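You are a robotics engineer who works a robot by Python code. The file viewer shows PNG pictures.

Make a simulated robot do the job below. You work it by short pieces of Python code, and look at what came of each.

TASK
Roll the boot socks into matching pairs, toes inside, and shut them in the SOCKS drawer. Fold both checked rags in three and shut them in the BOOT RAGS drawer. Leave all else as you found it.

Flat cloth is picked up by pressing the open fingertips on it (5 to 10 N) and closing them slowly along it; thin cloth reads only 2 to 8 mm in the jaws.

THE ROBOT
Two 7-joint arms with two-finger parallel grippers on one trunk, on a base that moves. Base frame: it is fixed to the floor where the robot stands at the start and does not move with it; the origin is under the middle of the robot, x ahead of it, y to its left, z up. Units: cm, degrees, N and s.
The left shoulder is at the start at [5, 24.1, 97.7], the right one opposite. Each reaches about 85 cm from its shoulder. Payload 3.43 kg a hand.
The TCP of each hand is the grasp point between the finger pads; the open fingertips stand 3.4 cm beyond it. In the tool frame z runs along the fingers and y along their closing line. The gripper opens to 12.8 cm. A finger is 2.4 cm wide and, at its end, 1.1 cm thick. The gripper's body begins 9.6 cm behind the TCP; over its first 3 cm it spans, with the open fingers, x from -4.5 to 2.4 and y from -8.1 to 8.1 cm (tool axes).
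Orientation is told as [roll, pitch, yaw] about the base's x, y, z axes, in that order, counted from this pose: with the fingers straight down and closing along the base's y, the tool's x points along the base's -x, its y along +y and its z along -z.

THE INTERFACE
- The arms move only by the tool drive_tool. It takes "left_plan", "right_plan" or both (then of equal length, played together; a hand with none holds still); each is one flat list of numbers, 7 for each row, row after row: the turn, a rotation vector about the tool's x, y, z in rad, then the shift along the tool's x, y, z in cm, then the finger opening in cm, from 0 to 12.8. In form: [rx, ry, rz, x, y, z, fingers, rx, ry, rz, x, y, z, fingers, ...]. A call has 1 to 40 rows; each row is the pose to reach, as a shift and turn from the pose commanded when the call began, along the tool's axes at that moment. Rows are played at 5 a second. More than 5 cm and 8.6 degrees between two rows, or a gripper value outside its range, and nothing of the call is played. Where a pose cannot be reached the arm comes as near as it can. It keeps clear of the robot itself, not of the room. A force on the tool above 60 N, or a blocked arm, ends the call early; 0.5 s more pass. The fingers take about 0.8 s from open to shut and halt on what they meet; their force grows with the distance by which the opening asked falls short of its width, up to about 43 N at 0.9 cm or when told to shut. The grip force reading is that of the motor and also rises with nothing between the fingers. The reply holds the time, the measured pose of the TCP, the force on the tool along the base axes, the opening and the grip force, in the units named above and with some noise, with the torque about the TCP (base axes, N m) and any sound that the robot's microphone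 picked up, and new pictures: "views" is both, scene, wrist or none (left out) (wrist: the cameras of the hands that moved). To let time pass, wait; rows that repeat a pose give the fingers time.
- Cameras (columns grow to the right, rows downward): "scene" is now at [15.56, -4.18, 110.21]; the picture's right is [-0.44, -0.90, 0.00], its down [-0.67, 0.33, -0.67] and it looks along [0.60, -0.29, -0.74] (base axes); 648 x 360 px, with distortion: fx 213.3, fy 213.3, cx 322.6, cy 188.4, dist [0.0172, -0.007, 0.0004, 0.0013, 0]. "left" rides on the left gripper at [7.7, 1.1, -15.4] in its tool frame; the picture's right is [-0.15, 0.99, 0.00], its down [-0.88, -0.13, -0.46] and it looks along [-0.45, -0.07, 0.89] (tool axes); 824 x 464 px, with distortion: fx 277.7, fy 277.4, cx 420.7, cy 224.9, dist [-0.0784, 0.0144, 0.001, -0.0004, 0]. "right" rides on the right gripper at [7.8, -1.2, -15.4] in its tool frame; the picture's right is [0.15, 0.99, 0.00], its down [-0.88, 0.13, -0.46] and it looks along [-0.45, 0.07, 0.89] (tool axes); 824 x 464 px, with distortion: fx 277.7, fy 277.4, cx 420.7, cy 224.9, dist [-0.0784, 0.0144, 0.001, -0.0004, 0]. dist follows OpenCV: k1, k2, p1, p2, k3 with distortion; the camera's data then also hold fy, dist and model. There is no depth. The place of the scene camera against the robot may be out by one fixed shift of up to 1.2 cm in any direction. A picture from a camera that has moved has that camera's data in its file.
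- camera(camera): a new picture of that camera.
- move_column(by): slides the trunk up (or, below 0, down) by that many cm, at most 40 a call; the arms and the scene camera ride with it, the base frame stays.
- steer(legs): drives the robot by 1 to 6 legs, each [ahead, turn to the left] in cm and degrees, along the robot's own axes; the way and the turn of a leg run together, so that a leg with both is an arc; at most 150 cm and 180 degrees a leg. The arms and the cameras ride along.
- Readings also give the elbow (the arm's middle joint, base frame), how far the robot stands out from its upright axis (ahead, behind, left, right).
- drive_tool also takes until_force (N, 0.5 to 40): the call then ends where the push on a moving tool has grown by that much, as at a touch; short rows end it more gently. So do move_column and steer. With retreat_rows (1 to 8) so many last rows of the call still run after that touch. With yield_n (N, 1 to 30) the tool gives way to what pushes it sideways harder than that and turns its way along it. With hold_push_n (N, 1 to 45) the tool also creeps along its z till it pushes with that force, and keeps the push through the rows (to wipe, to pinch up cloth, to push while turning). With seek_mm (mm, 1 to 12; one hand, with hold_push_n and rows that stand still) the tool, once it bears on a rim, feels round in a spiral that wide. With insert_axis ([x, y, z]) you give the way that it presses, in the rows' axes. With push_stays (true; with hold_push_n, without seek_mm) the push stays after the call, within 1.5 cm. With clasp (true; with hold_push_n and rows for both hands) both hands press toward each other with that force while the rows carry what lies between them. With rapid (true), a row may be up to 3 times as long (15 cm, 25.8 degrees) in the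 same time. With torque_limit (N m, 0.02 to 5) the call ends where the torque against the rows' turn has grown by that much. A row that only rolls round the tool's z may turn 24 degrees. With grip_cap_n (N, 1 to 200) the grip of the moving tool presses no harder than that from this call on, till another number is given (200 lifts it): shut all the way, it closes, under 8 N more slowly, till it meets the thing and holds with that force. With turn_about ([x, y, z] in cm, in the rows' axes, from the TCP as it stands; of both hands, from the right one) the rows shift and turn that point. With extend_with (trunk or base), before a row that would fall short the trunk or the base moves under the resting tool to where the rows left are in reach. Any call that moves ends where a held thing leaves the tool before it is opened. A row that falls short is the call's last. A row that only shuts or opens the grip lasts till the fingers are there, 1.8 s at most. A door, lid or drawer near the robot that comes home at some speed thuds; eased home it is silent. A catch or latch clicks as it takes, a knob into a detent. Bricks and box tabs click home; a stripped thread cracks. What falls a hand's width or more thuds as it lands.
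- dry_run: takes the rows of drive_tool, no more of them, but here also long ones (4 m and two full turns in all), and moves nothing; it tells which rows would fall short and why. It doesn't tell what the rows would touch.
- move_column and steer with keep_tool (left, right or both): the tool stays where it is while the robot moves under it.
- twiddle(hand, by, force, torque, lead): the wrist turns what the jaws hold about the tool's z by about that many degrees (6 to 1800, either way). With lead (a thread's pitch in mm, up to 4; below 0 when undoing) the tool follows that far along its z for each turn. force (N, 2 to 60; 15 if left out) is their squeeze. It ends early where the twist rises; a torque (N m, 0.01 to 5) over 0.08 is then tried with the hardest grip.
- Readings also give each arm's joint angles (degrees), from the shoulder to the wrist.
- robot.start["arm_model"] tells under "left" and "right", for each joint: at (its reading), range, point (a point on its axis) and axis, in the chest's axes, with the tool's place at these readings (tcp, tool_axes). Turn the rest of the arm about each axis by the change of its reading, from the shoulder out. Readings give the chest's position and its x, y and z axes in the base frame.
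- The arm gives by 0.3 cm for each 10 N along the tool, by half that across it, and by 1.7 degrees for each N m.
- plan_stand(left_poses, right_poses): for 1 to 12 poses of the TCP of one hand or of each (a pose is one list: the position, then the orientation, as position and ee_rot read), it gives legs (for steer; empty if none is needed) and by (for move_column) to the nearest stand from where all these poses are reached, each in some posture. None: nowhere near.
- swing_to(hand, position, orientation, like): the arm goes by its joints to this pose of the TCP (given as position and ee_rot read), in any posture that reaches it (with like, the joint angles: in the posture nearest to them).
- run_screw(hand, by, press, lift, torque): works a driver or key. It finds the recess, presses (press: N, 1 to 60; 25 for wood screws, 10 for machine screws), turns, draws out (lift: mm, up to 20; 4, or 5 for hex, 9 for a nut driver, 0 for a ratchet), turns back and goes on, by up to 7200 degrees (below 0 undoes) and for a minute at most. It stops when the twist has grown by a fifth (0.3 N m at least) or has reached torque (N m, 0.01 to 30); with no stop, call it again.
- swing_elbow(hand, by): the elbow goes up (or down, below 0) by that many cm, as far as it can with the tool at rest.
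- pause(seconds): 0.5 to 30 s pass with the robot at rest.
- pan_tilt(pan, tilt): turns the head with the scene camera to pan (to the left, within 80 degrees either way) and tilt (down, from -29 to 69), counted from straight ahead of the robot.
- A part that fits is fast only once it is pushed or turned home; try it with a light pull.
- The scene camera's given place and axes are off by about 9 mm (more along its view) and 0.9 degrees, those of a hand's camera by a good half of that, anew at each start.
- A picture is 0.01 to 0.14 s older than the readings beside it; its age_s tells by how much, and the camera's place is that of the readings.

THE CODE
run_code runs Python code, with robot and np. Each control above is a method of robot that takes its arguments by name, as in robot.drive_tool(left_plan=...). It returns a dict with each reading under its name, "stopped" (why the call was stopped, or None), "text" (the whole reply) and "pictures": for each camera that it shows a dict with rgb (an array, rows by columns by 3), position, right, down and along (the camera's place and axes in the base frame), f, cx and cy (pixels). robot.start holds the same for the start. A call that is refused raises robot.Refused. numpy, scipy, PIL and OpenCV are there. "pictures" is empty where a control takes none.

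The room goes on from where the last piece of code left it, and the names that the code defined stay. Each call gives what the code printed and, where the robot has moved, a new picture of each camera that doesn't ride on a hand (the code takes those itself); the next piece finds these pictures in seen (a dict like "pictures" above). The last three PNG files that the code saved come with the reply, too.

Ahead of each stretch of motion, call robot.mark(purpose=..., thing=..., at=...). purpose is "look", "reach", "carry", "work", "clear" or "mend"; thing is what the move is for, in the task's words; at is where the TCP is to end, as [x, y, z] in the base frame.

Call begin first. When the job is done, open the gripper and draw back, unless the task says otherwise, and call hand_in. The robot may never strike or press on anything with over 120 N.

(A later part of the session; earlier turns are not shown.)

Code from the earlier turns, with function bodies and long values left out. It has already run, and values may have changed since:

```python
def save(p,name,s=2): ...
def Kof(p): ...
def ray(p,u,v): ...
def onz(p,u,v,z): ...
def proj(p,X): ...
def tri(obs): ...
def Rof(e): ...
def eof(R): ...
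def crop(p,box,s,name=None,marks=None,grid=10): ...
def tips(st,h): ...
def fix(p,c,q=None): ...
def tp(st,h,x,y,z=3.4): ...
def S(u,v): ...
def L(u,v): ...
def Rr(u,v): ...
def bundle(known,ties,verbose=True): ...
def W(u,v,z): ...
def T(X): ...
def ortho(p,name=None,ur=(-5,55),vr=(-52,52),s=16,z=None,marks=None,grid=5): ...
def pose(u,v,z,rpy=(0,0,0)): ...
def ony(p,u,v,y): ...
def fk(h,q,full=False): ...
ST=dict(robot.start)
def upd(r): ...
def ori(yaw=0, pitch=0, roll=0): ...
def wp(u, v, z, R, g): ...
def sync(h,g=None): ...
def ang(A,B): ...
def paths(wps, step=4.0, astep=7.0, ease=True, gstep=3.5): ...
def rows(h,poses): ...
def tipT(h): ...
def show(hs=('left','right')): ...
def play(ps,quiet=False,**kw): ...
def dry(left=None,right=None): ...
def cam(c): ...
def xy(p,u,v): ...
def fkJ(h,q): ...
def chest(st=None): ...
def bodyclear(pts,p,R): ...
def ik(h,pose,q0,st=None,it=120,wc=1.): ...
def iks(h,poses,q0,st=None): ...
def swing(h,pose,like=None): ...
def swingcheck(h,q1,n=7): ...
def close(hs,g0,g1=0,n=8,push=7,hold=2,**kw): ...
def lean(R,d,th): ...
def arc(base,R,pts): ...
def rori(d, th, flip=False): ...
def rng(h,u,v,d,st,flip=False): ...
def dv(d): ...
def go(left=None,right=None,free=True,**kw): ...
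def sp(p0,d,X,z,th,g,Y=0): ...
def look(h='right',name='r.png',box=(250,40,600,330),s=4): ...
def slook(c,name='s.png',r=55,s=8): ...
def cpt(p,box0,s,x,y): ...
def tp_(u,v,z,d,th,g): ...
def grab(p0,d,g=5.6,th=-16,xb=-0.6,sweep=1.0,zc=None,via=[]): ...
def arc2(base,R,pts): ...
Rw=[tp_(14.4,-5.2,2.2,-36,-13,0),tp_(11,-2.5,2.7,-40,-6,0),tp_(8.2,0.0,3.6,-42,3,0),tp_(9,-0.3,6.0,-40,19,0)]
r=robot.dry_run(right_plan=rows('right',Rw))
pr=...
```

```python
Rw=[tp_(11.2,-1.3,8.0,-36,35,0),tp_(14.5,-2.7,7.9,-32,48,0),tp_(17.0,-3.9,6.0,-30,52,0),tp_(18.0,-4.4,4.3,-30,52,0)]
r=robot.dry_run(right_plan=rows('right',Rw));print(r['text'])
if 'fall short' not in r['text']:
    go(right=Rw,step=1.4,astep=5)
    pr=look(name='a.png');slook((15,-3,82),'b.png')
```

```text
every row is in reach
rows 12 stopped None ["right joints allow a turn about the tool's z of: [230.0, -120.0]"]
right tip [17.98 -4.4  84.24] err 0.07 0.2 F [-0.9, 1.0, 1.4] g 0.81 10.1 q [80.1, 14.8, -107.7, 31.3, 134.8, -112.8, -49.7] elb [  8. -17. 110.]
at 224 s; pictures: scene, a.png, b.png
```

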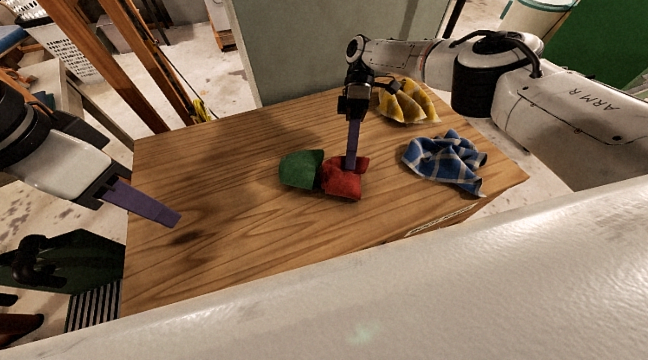

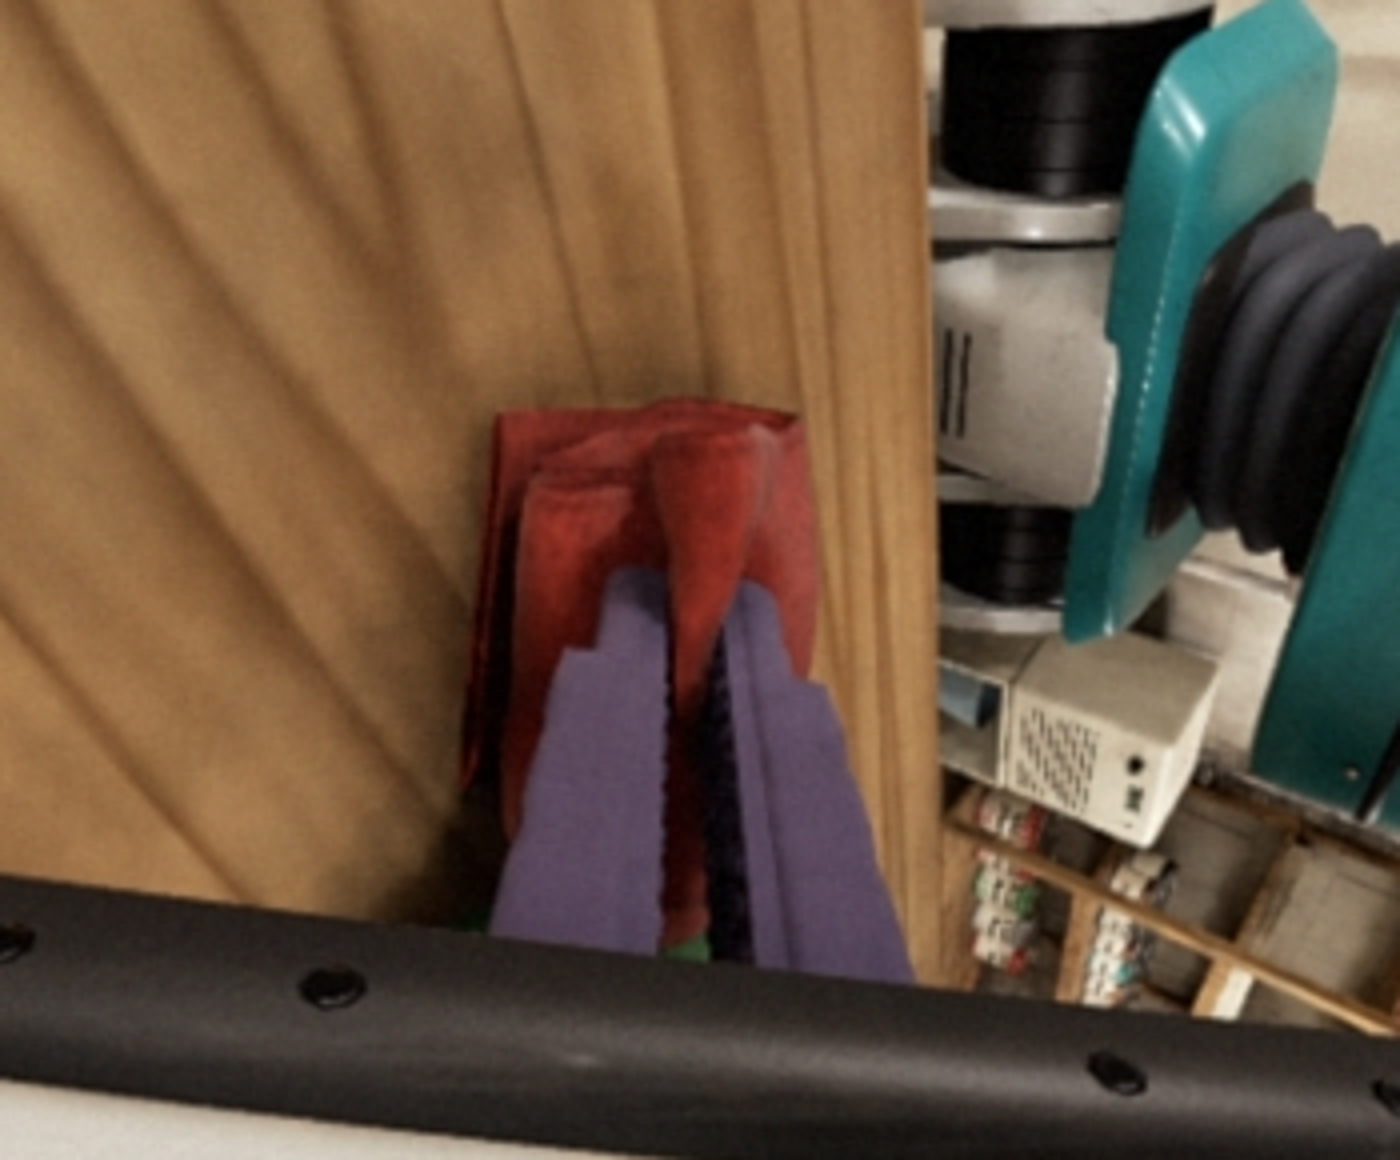

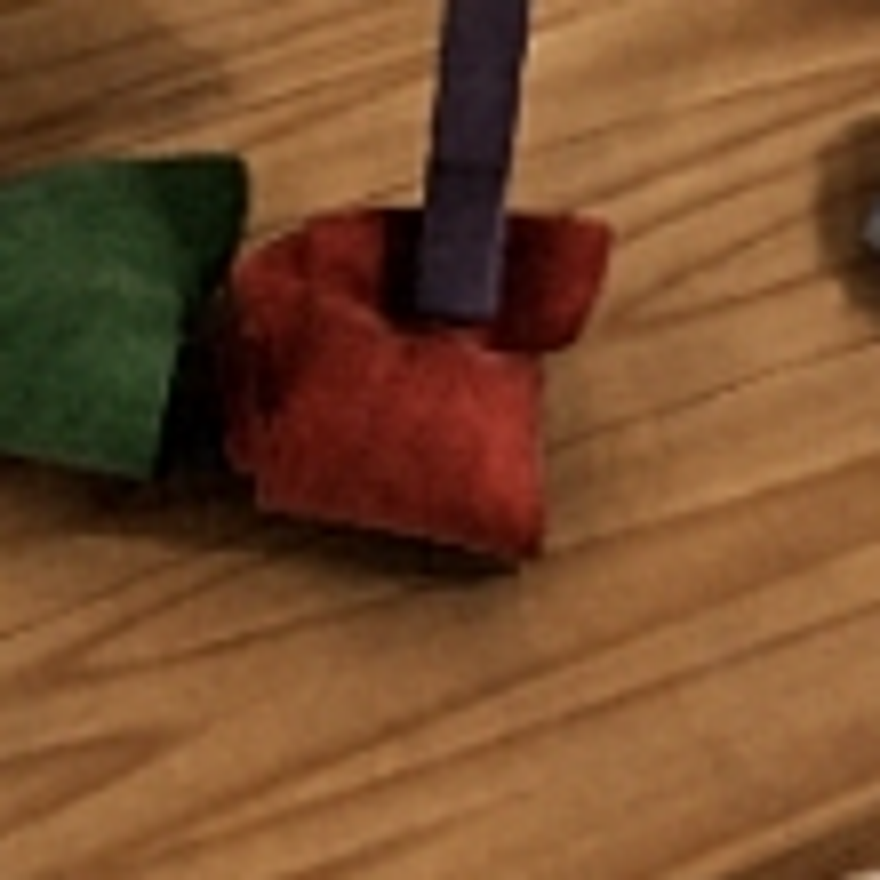

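```python
for xy_ in((500,412),(528,487),(505,830),(540,465),(800,415)):
    print(xy_,[T(onz(pr,*cpt(pr,(250,40),4,*xy_)[1:],z)) for z in(80.3,81,82,83)])
crop(pr,(350,120,470,270),10,'a.png',grid=0)
```

```text
(500, 412) [array([17.52, -8.01, 80.3 ]), array([18.02, -8.53, 81.  ]), array([18.73, -9.26, 82.  ]), array([ 19.44, -10.  ,  83.  ])]
(528, 487) [array([17.5 , -6.23, 80.3 ]), array([18.  , -6.83, 81.  ]), array([18.71, -7.68, 82.  ]), array([19.42, -8.53, 83.  ])]
(505, 830) [array([21.41,  0.84, 80.3 ]), array([21.73, -0.09, 81.  ]), array([22.18, -1.41, 82.  ]), array([22.64, -2.73, 83.  ])]
(540, 465) [array([17.05, -6.44, 80.3 ]), array([17.57, -7.03, 81.  ]), array([18.31, -7.87, 82.  ]), array([19.05, -8.71, 83.  ])]
(800, 415) [array([ 8.51, -1.99, 80.3 ]), array([ 9.42, -2.78, 81.  ]), array([10.73, -3.91, 82.  ]), array([12.04, -5.05, 83.  ])]
at 224 s; pictures: a.png
```

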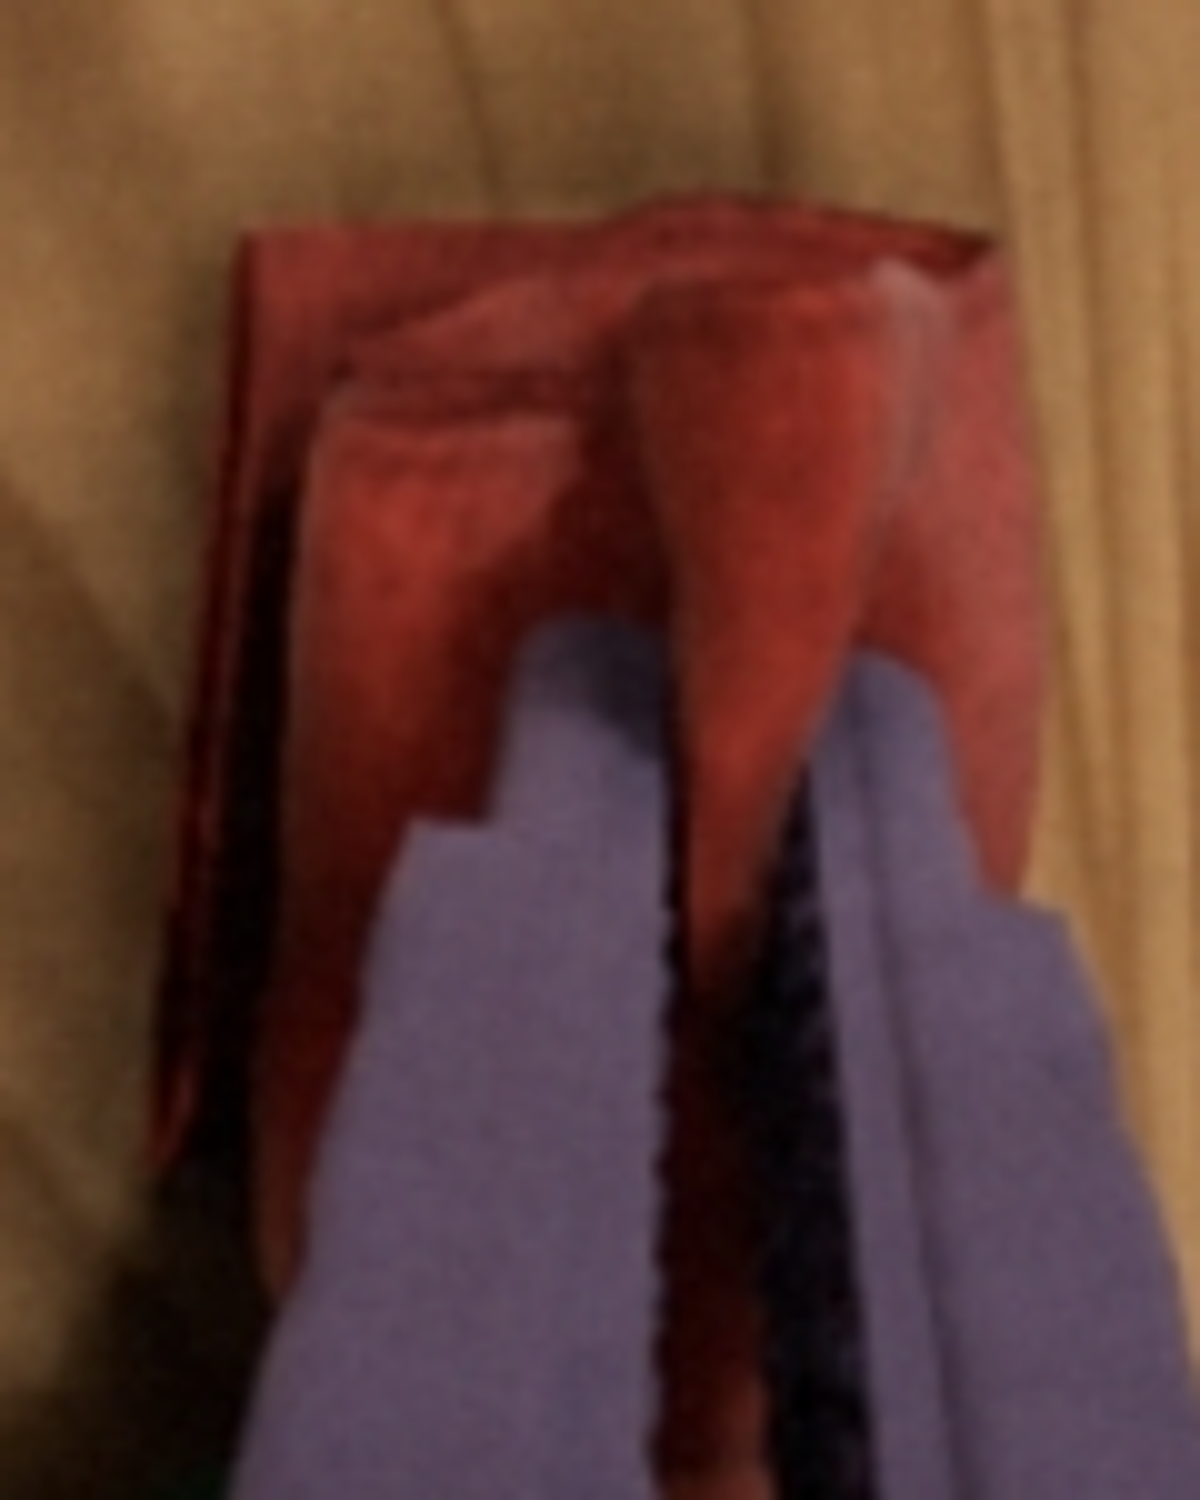

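```python
Rw=[tp_(17.0,-3.9,6.5,-30,52,0),tp_(14.0,-2.4,8.4,-32,53,0),tp_(10.0,-0.2,8.4,-33,57,0),tp_(9.8,-0.1,6.9,-33,59,0)]
r=robot.dry_run(right_plan=rows('right',Rw));print(r['text'])
robot.mark(purpose='mend',thing='last turn of the red roll',at=list(tp_(18,-4.4,4.2,-30,52,0)[0]))
if 'fall short' not in r['text']:
    go(right=Rw,step=1.4,astep=5)
    pr=look(name='a.png');slook((15,-3,82),'b.png')
    ortho(pr,'o.png',ur=(-2,30),vr=(-18,10),s=28,z=81)
```

```text
every row is in reach
rows 11 stopped None ["right joints allow a turn about the tool's z of: [210.0, -150.0]"]
right tip [ 9.84 -0.11 86.85] err 0.06 0.2 F [0.3, -0.1, 2.1] g 0.81 10.0 q [82.8, 30.9, -107.2, 68.5, 142.9, -99.1, -32.2] elb [  4. -25. 112.]
at 227 s; pictures: scene, a.png, b.png, o.png
```

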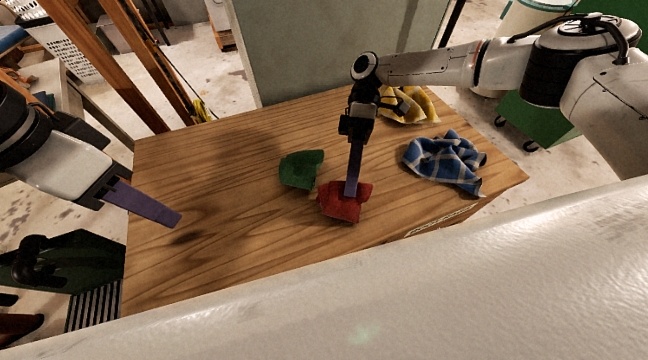

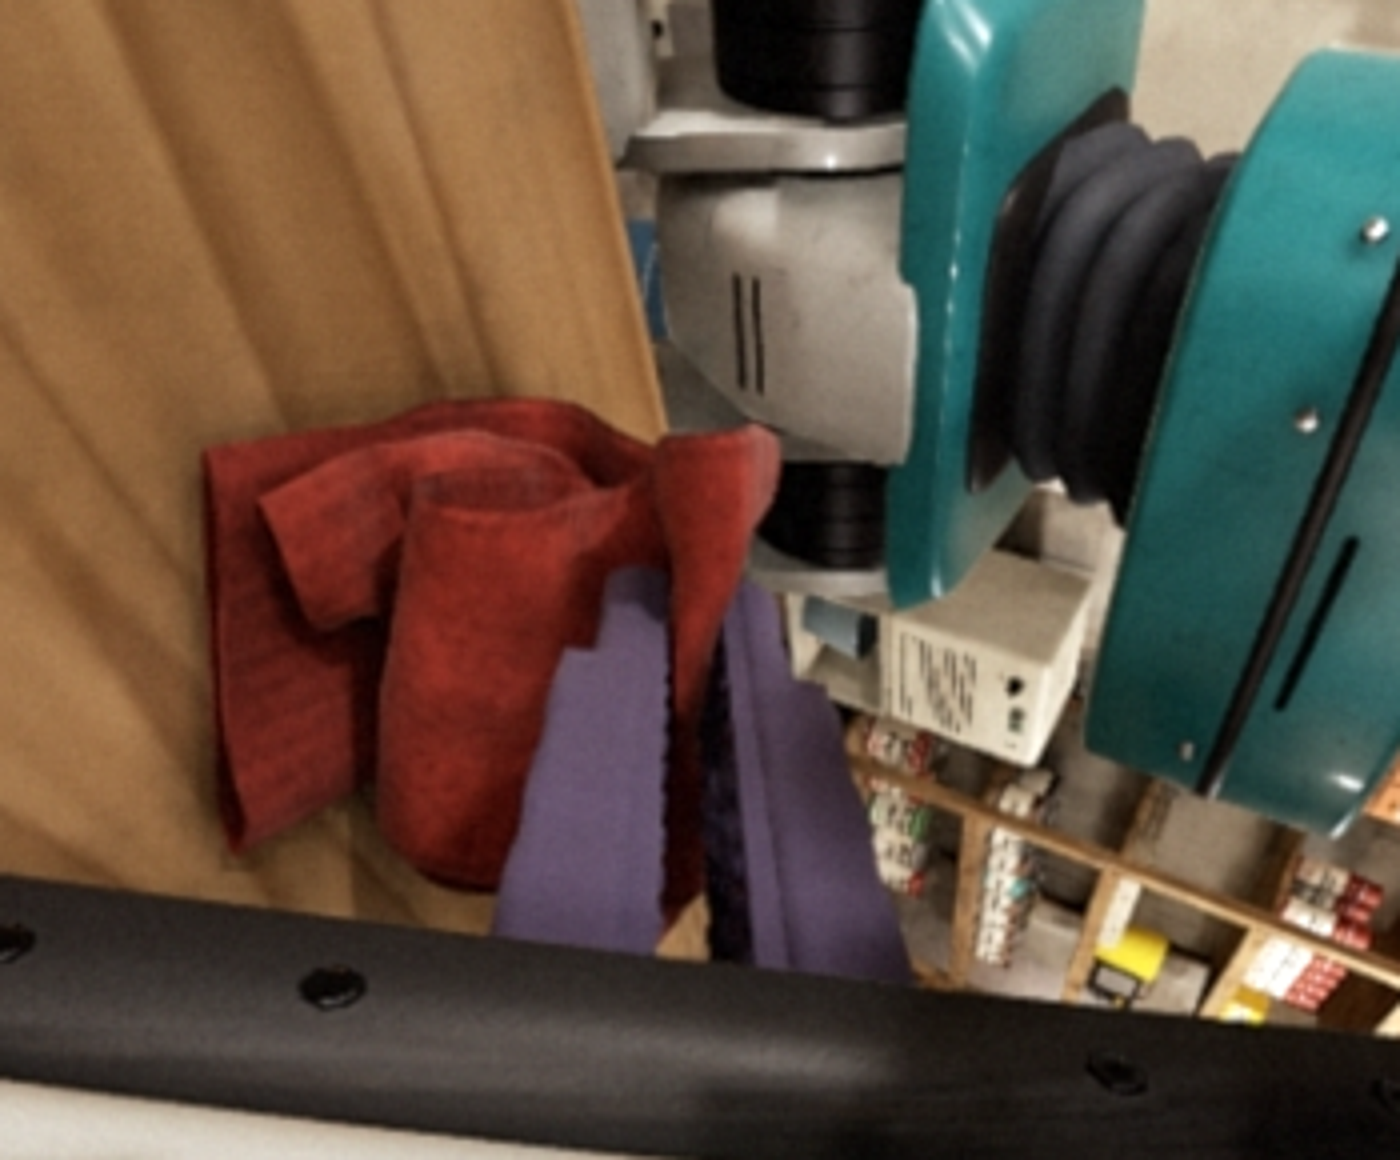

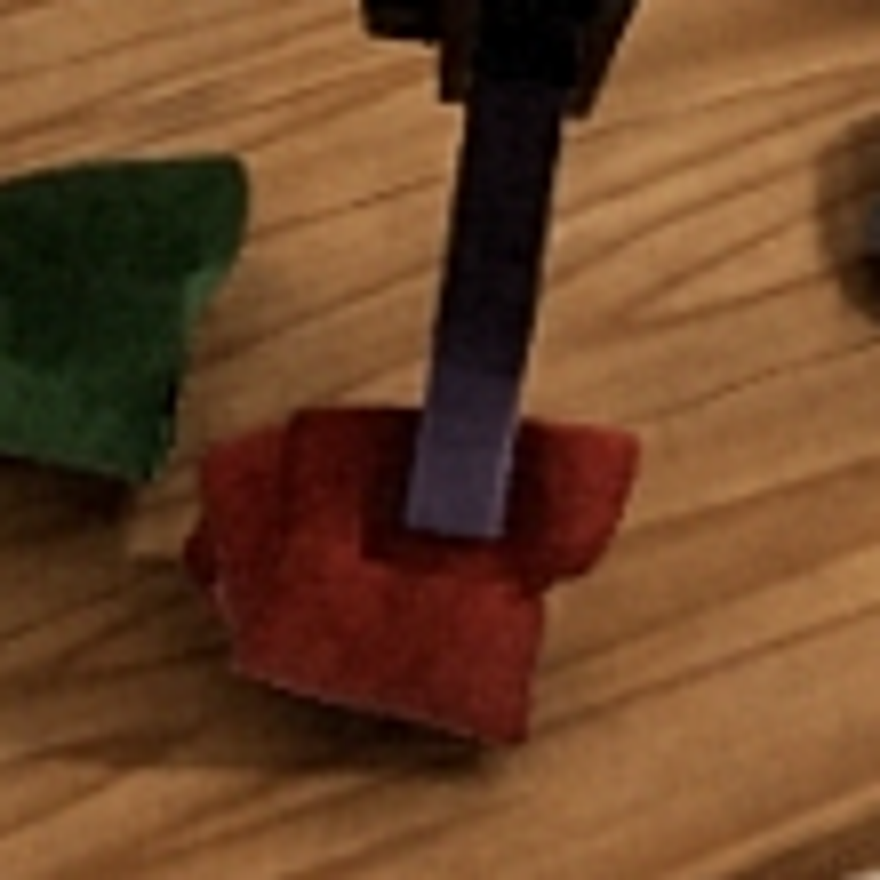

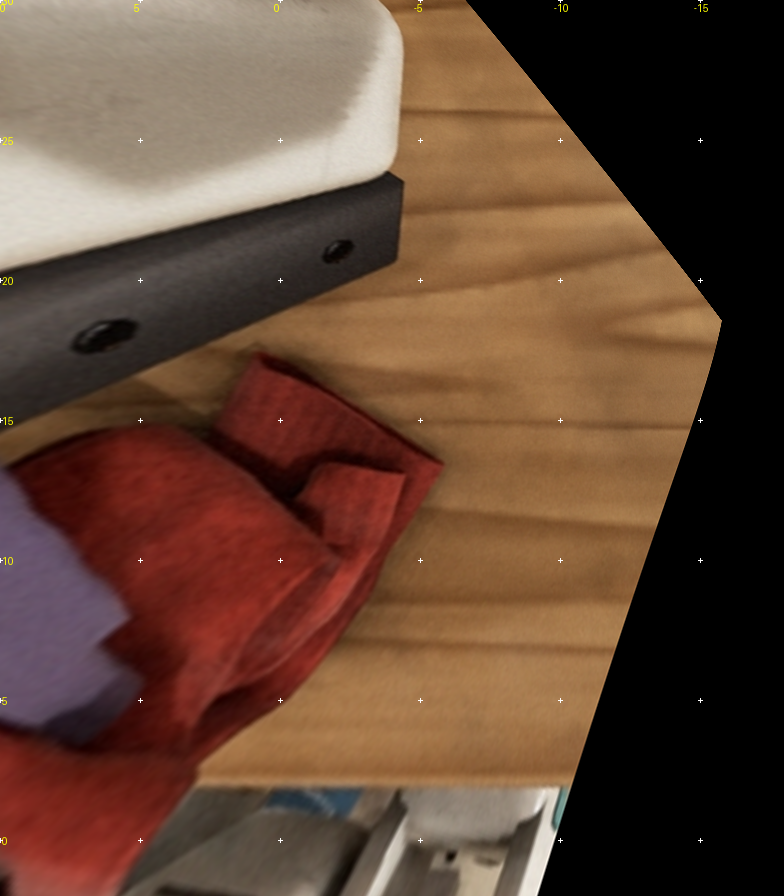

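```python
ps=cam('scene');u0,v0=proj(ps,W(15,-3,82))[0].astype(int)-55
X_,e=tri([cpt(ps,(u0,v0),8,203,462),cpt(pr,(250,40),4,385,850)]);print(T(X_),e)
for xy_ in((412,508),(385,850),(205,452),(235,852),(262,502)):
    print(xy_,[T(onz(pr,*cpt(pr,(250,40),4,*xy_)[1:],z)) for z in(80.3,81.3,82.3,83.3)])
```

```text
[16.17  3.87 82.28] [1.07, 1.07]
(412, 508) [array([ 9.85, -1.11, 80.3 ]), array([10.52, -2.06, 81.3 ]), array([11.18, -3.01, 82.3 ]), array([11.85, -3.97, 83.3 ])]
(385, 850) [array([14.77,  5.53, 80.3 ]), array([15.12,  4.15, 81.3 ]), array([15.48,  2.78, 82.3 ]), array([15.83,  1.41, 83.3 ])]
(205, 452) [array([13.08, -5.35, 80.3 ]), array([13.54, -6.03, 81.3 ]), array([14.  , -6.71, 82.3 ]), array([14.46, -7.4 , 83.3 ])]
(235, 852) [array([17.25,  1.56, 80.3 ]), array([17.45,  0.44, 81.3 ]), array([17.65, -0.68, 82.3 ]), array([17.84, -1.8 , 83.3 ])]
(262, 502) [array([12.67, -3.84, 80.3 ]), array([13.16, -4.62, 81.3 ]), array([13.65, -5.4 , 82.3 ]), array([14.14, -6.17, 83.3 ])]
at 228 s; pictures: none, as the robot has not moved
```

```python
q0=(9.84,-0.11)
Rw=[sp(q0,-31,0.2,5.4,59,0),sp(q0,-31,2.0,5.9,58,0),sp(q0,-31,4.4,5.9,57,0),sp(q0,-31,6.6,5.0,55,0),sp(q0,-31,7.8,3.8,53,0)]
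r=robot.dry_run(right_plan=rows('right',Rw));print(r['text'])
if 'fall short' not in r['text']:
    go(right=Rw,step=1.0,astep=5)
    pr=look(name='a.png');slook((15,-3,82),'b.png')
    ortho(pr,'o.png',ur=(-2,30),vr=(-18,10),s=28,z=81)
```

```text
every row is in reach
rows 12 stopped None ["right joints allow a turn about the tool's z of: [220.0, -130.0]"]
right tip [16.54 -4.11 83.81] err 0.02 0.5 F [-0.4, 0.3, 1.5] g 0.81 10.1 q [79.6, 19.4, -106.1, 39.9, 135.2, -109.4, -46.4] elb [  7. -20. 110.]
at 231 s; pictures: scene, a.png, b.png, o.png
```

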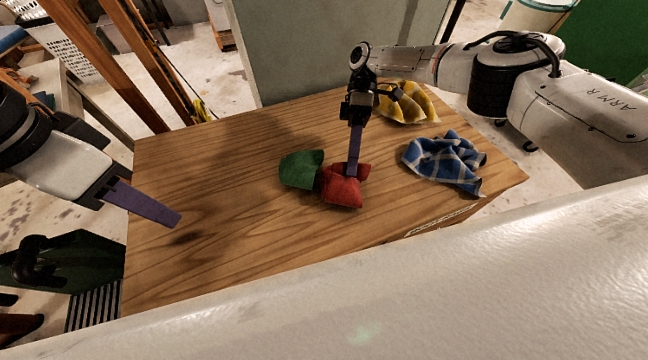

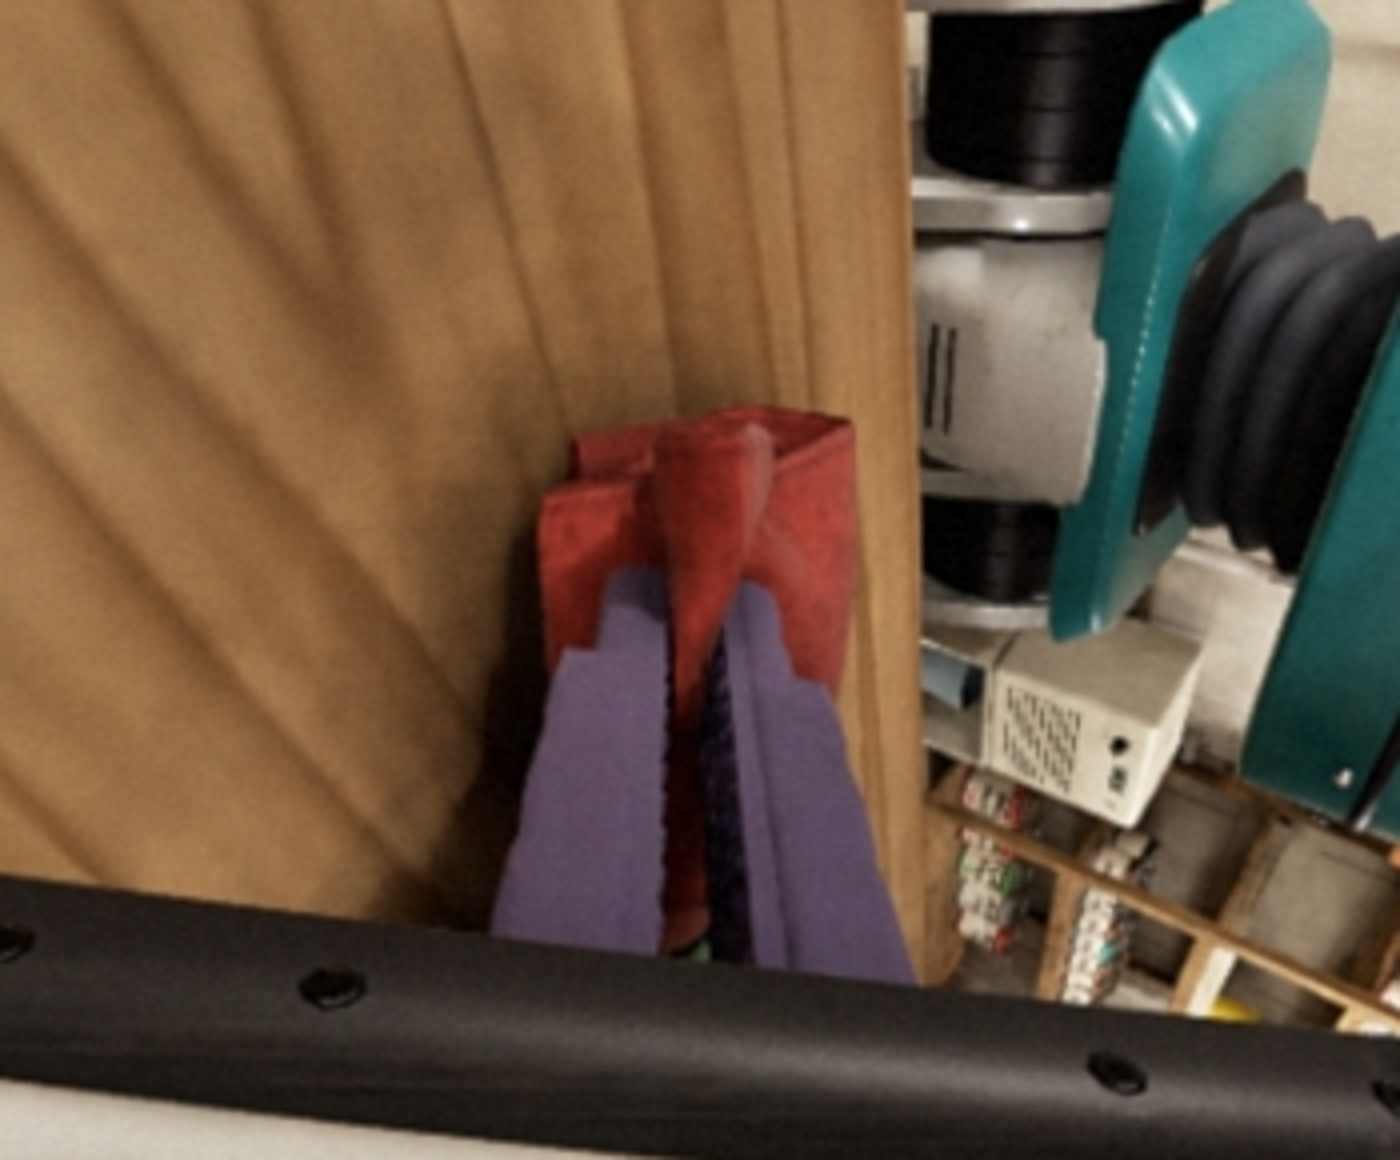

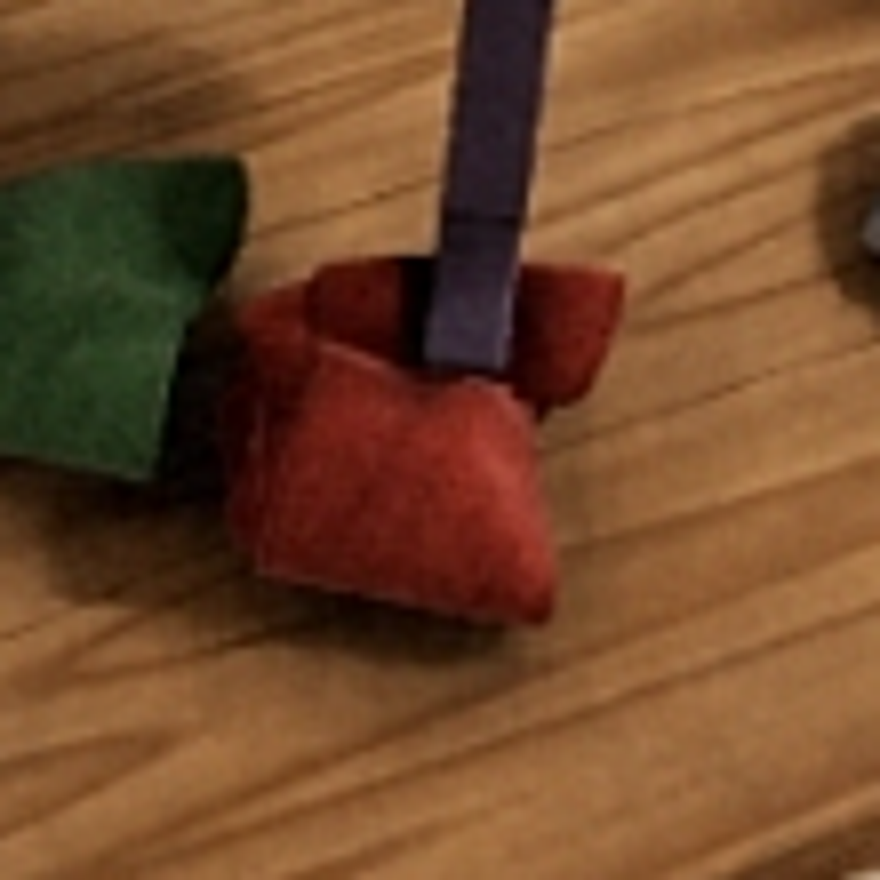

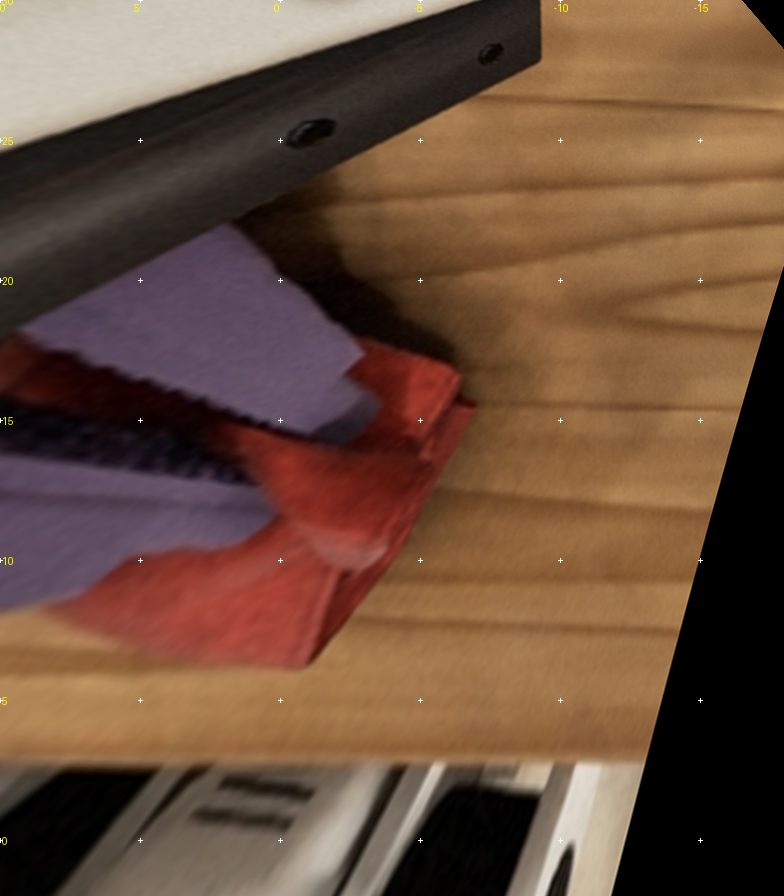

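```python
Rw=[tp_(15.5,-3.6,7.5,-36,56,0),tp_(14,-3,11.5,-48,68,0),tp_(13,-2.5,12.5,-56,80,0)]
r=robot.dry_run(right_plan=rows('right',Rw+[tp_(11,0,7.5,-56,78,0)]));print(r['text'])
if 'fall short' not in r['text']:
    go(right=Rw,step=1.6,astep=5)
    pr=look(name='a.png',box=(230,40,580,330));ps=slook((13,-3,88),'b.png')
```

```text
every row is in reach
rows 11 stopped None ["right joints allow a turn about the tool's z of: [200.0, -160.0]"]
right tip [12.95 -2.51 92.43] err 0.1 0.4 F [-0.2, 0.5, 0.7] g 0.81 9.9 q [69.7, 40.5, -90.1, 59.7, 156.5, -105.8, -23.1] elb [ -0. -29. 107.]
at 234 s; pictures: scene, a.png, b.png
```

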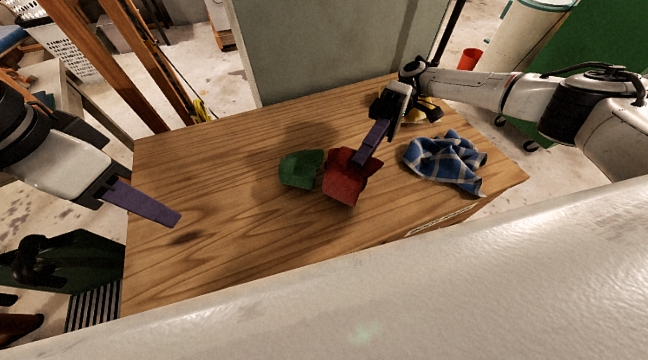

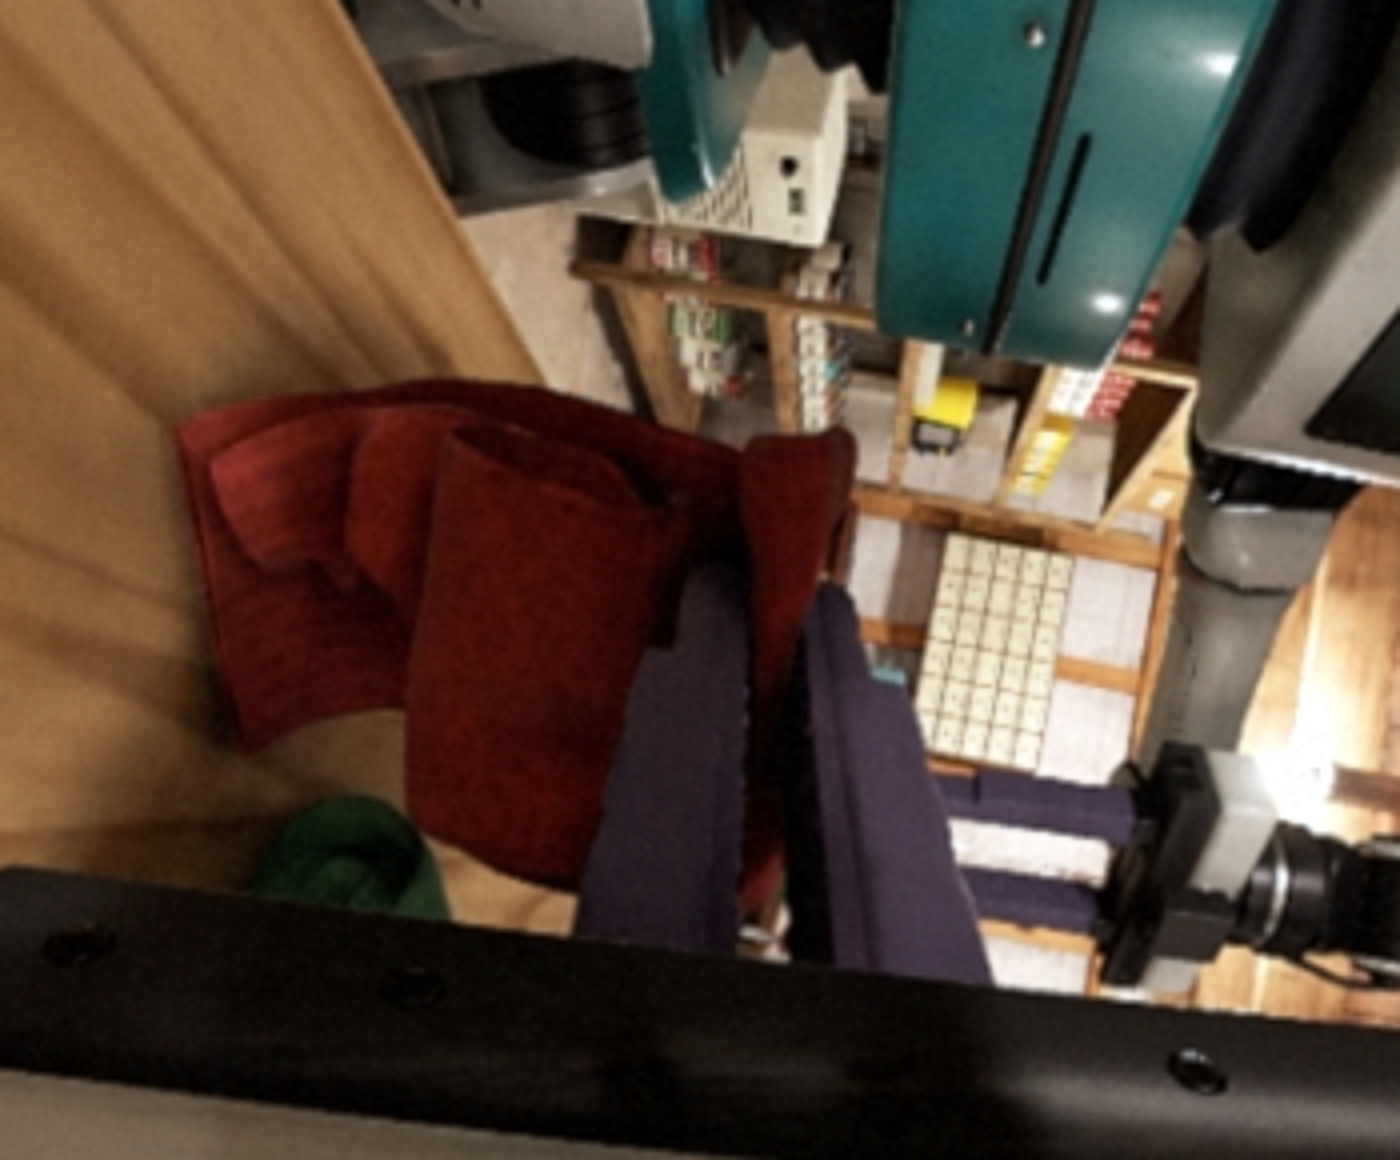

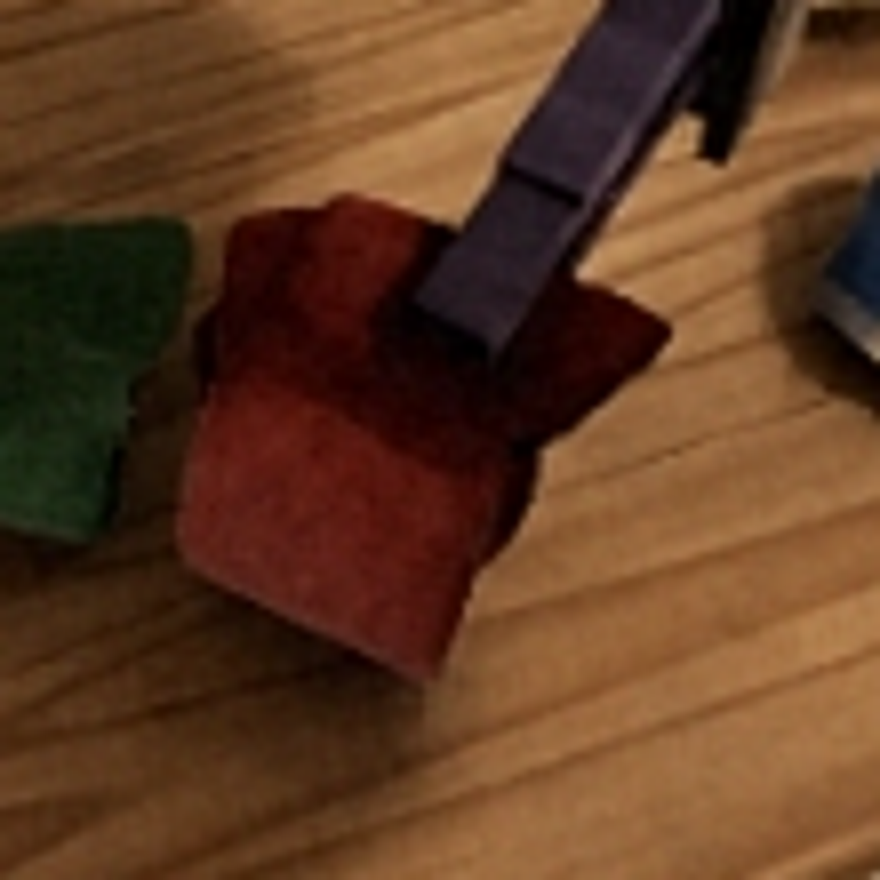

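```python
def onY(p,uv,p0,d,Y):
    o,dd=ray(p,*uv);o_=T(o);d_=T(o+dd)-o_;l=dv(d+90);q=np.array([p0[0],p0[1],0])
    t=(Y-(o_-q)@l)/(d_@l);Xp=o_+t*d_;return np.array([(Xp-q)@dv(d),Y,Xp[2]-80])
t0=tipT('right')
for nm,xy_,Ys in(('loopR',(455,432),(-3.5,-2.5,-1.5)),('loopL',(412,815),(4.5,5.5,6.5)),('cuffR',(180,430),(-4,-3,-2)),('cuffL',(240,750),(4,5,6)),('bulgeR',(450,378),(-4,-3,-2))):
    print(nm,[onY(pr,cpt(pr,(230,40),4,*xy_)[1:],t0,-56,Y) for Y in Ys])
```

```text
loopR [array([ 2.8 , -3.5 ,  7.29]), array([-1.15, -2.5 ,  5.57]), array([-5.09, -1.5 ,  3.85])]
loopL [array([1.86, 4.5 , 6.09]), array([0.41, 5.5 , 5.4 ]), array([-1.03,  6.5 ,  4.7 ])]
cuffR [array([ 6.96, -4.  ,  5.37]), array([ 3.6 , -3.  ,  2.92]), array([ 0.23, -2.  ,  0.46])]
cuffL [array([1.65, 4.  , 2.22]), array([0.12, 5.  , 1.17]), array([-1.4 ,  6.  ,  0.11])]
bulgeR [array([ 1.17, -4.  ,  6.46]), array([-3.74, -3.  ,  4.29]), array([-8.64, -2.  ,  2.13])]
at 234 s; pictures: none, as the robot has not moved
```

```python
q0=tuple(t0[:2]);d=-56
Rw=[sp(q0,d,-2.6,10.6,80,0),sp(q0,d,-4.8,8.2,80,0),sp(q0,d,-4.4,7.1,79,0),sp(q0,d,-2.2,6.6,75,0),sp(q0,d,0,5.4,67,0),sp(q0,d,1.2,3.9,60,0)]
r=robot.dry_run(right_plan=rows('right',Rw));print(r['text'])
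if 'fall short' not in r['text']:
    go(right=Rw[:3],step=1.2,astep=5)
    look(name='c.png',box=(230,40,580,330))
    go(right=Rw[3:],step=1.0,astep=4)
    pr=look(name='a.png');ps=slook((13,-3,82),'b.png')
```

```text
every row is in reach
rows 8 stopped None ["right joints allow a turn about the tool's z of: [200.0, -160.0]"]
right tip [10.54  1.15 87.13] err 0.07 0.4 F [-0.8, 1.8, 1.0] g 0.81 10.1 q [61.3, 39.6, -85.6, 65.1, 149.6, -98.3, -24.4] elb [ -1. -29. 104.]
rows 8 stopped None ["right joints allow a turn about the tool's z of: [210.0, -150.0]"]
right tip [13.64 -3.44 83.91] err 0.07 0.2 F [0.4, 1.9, 2.3] g 0.81 9.6 q [67.8, 41.9, -87.1, 65.7, 136.2, -94.8, -23.4] elb [ -1. -30. 107.]
at 238 s; pictures: scene, c.png, a.png, b.png
```

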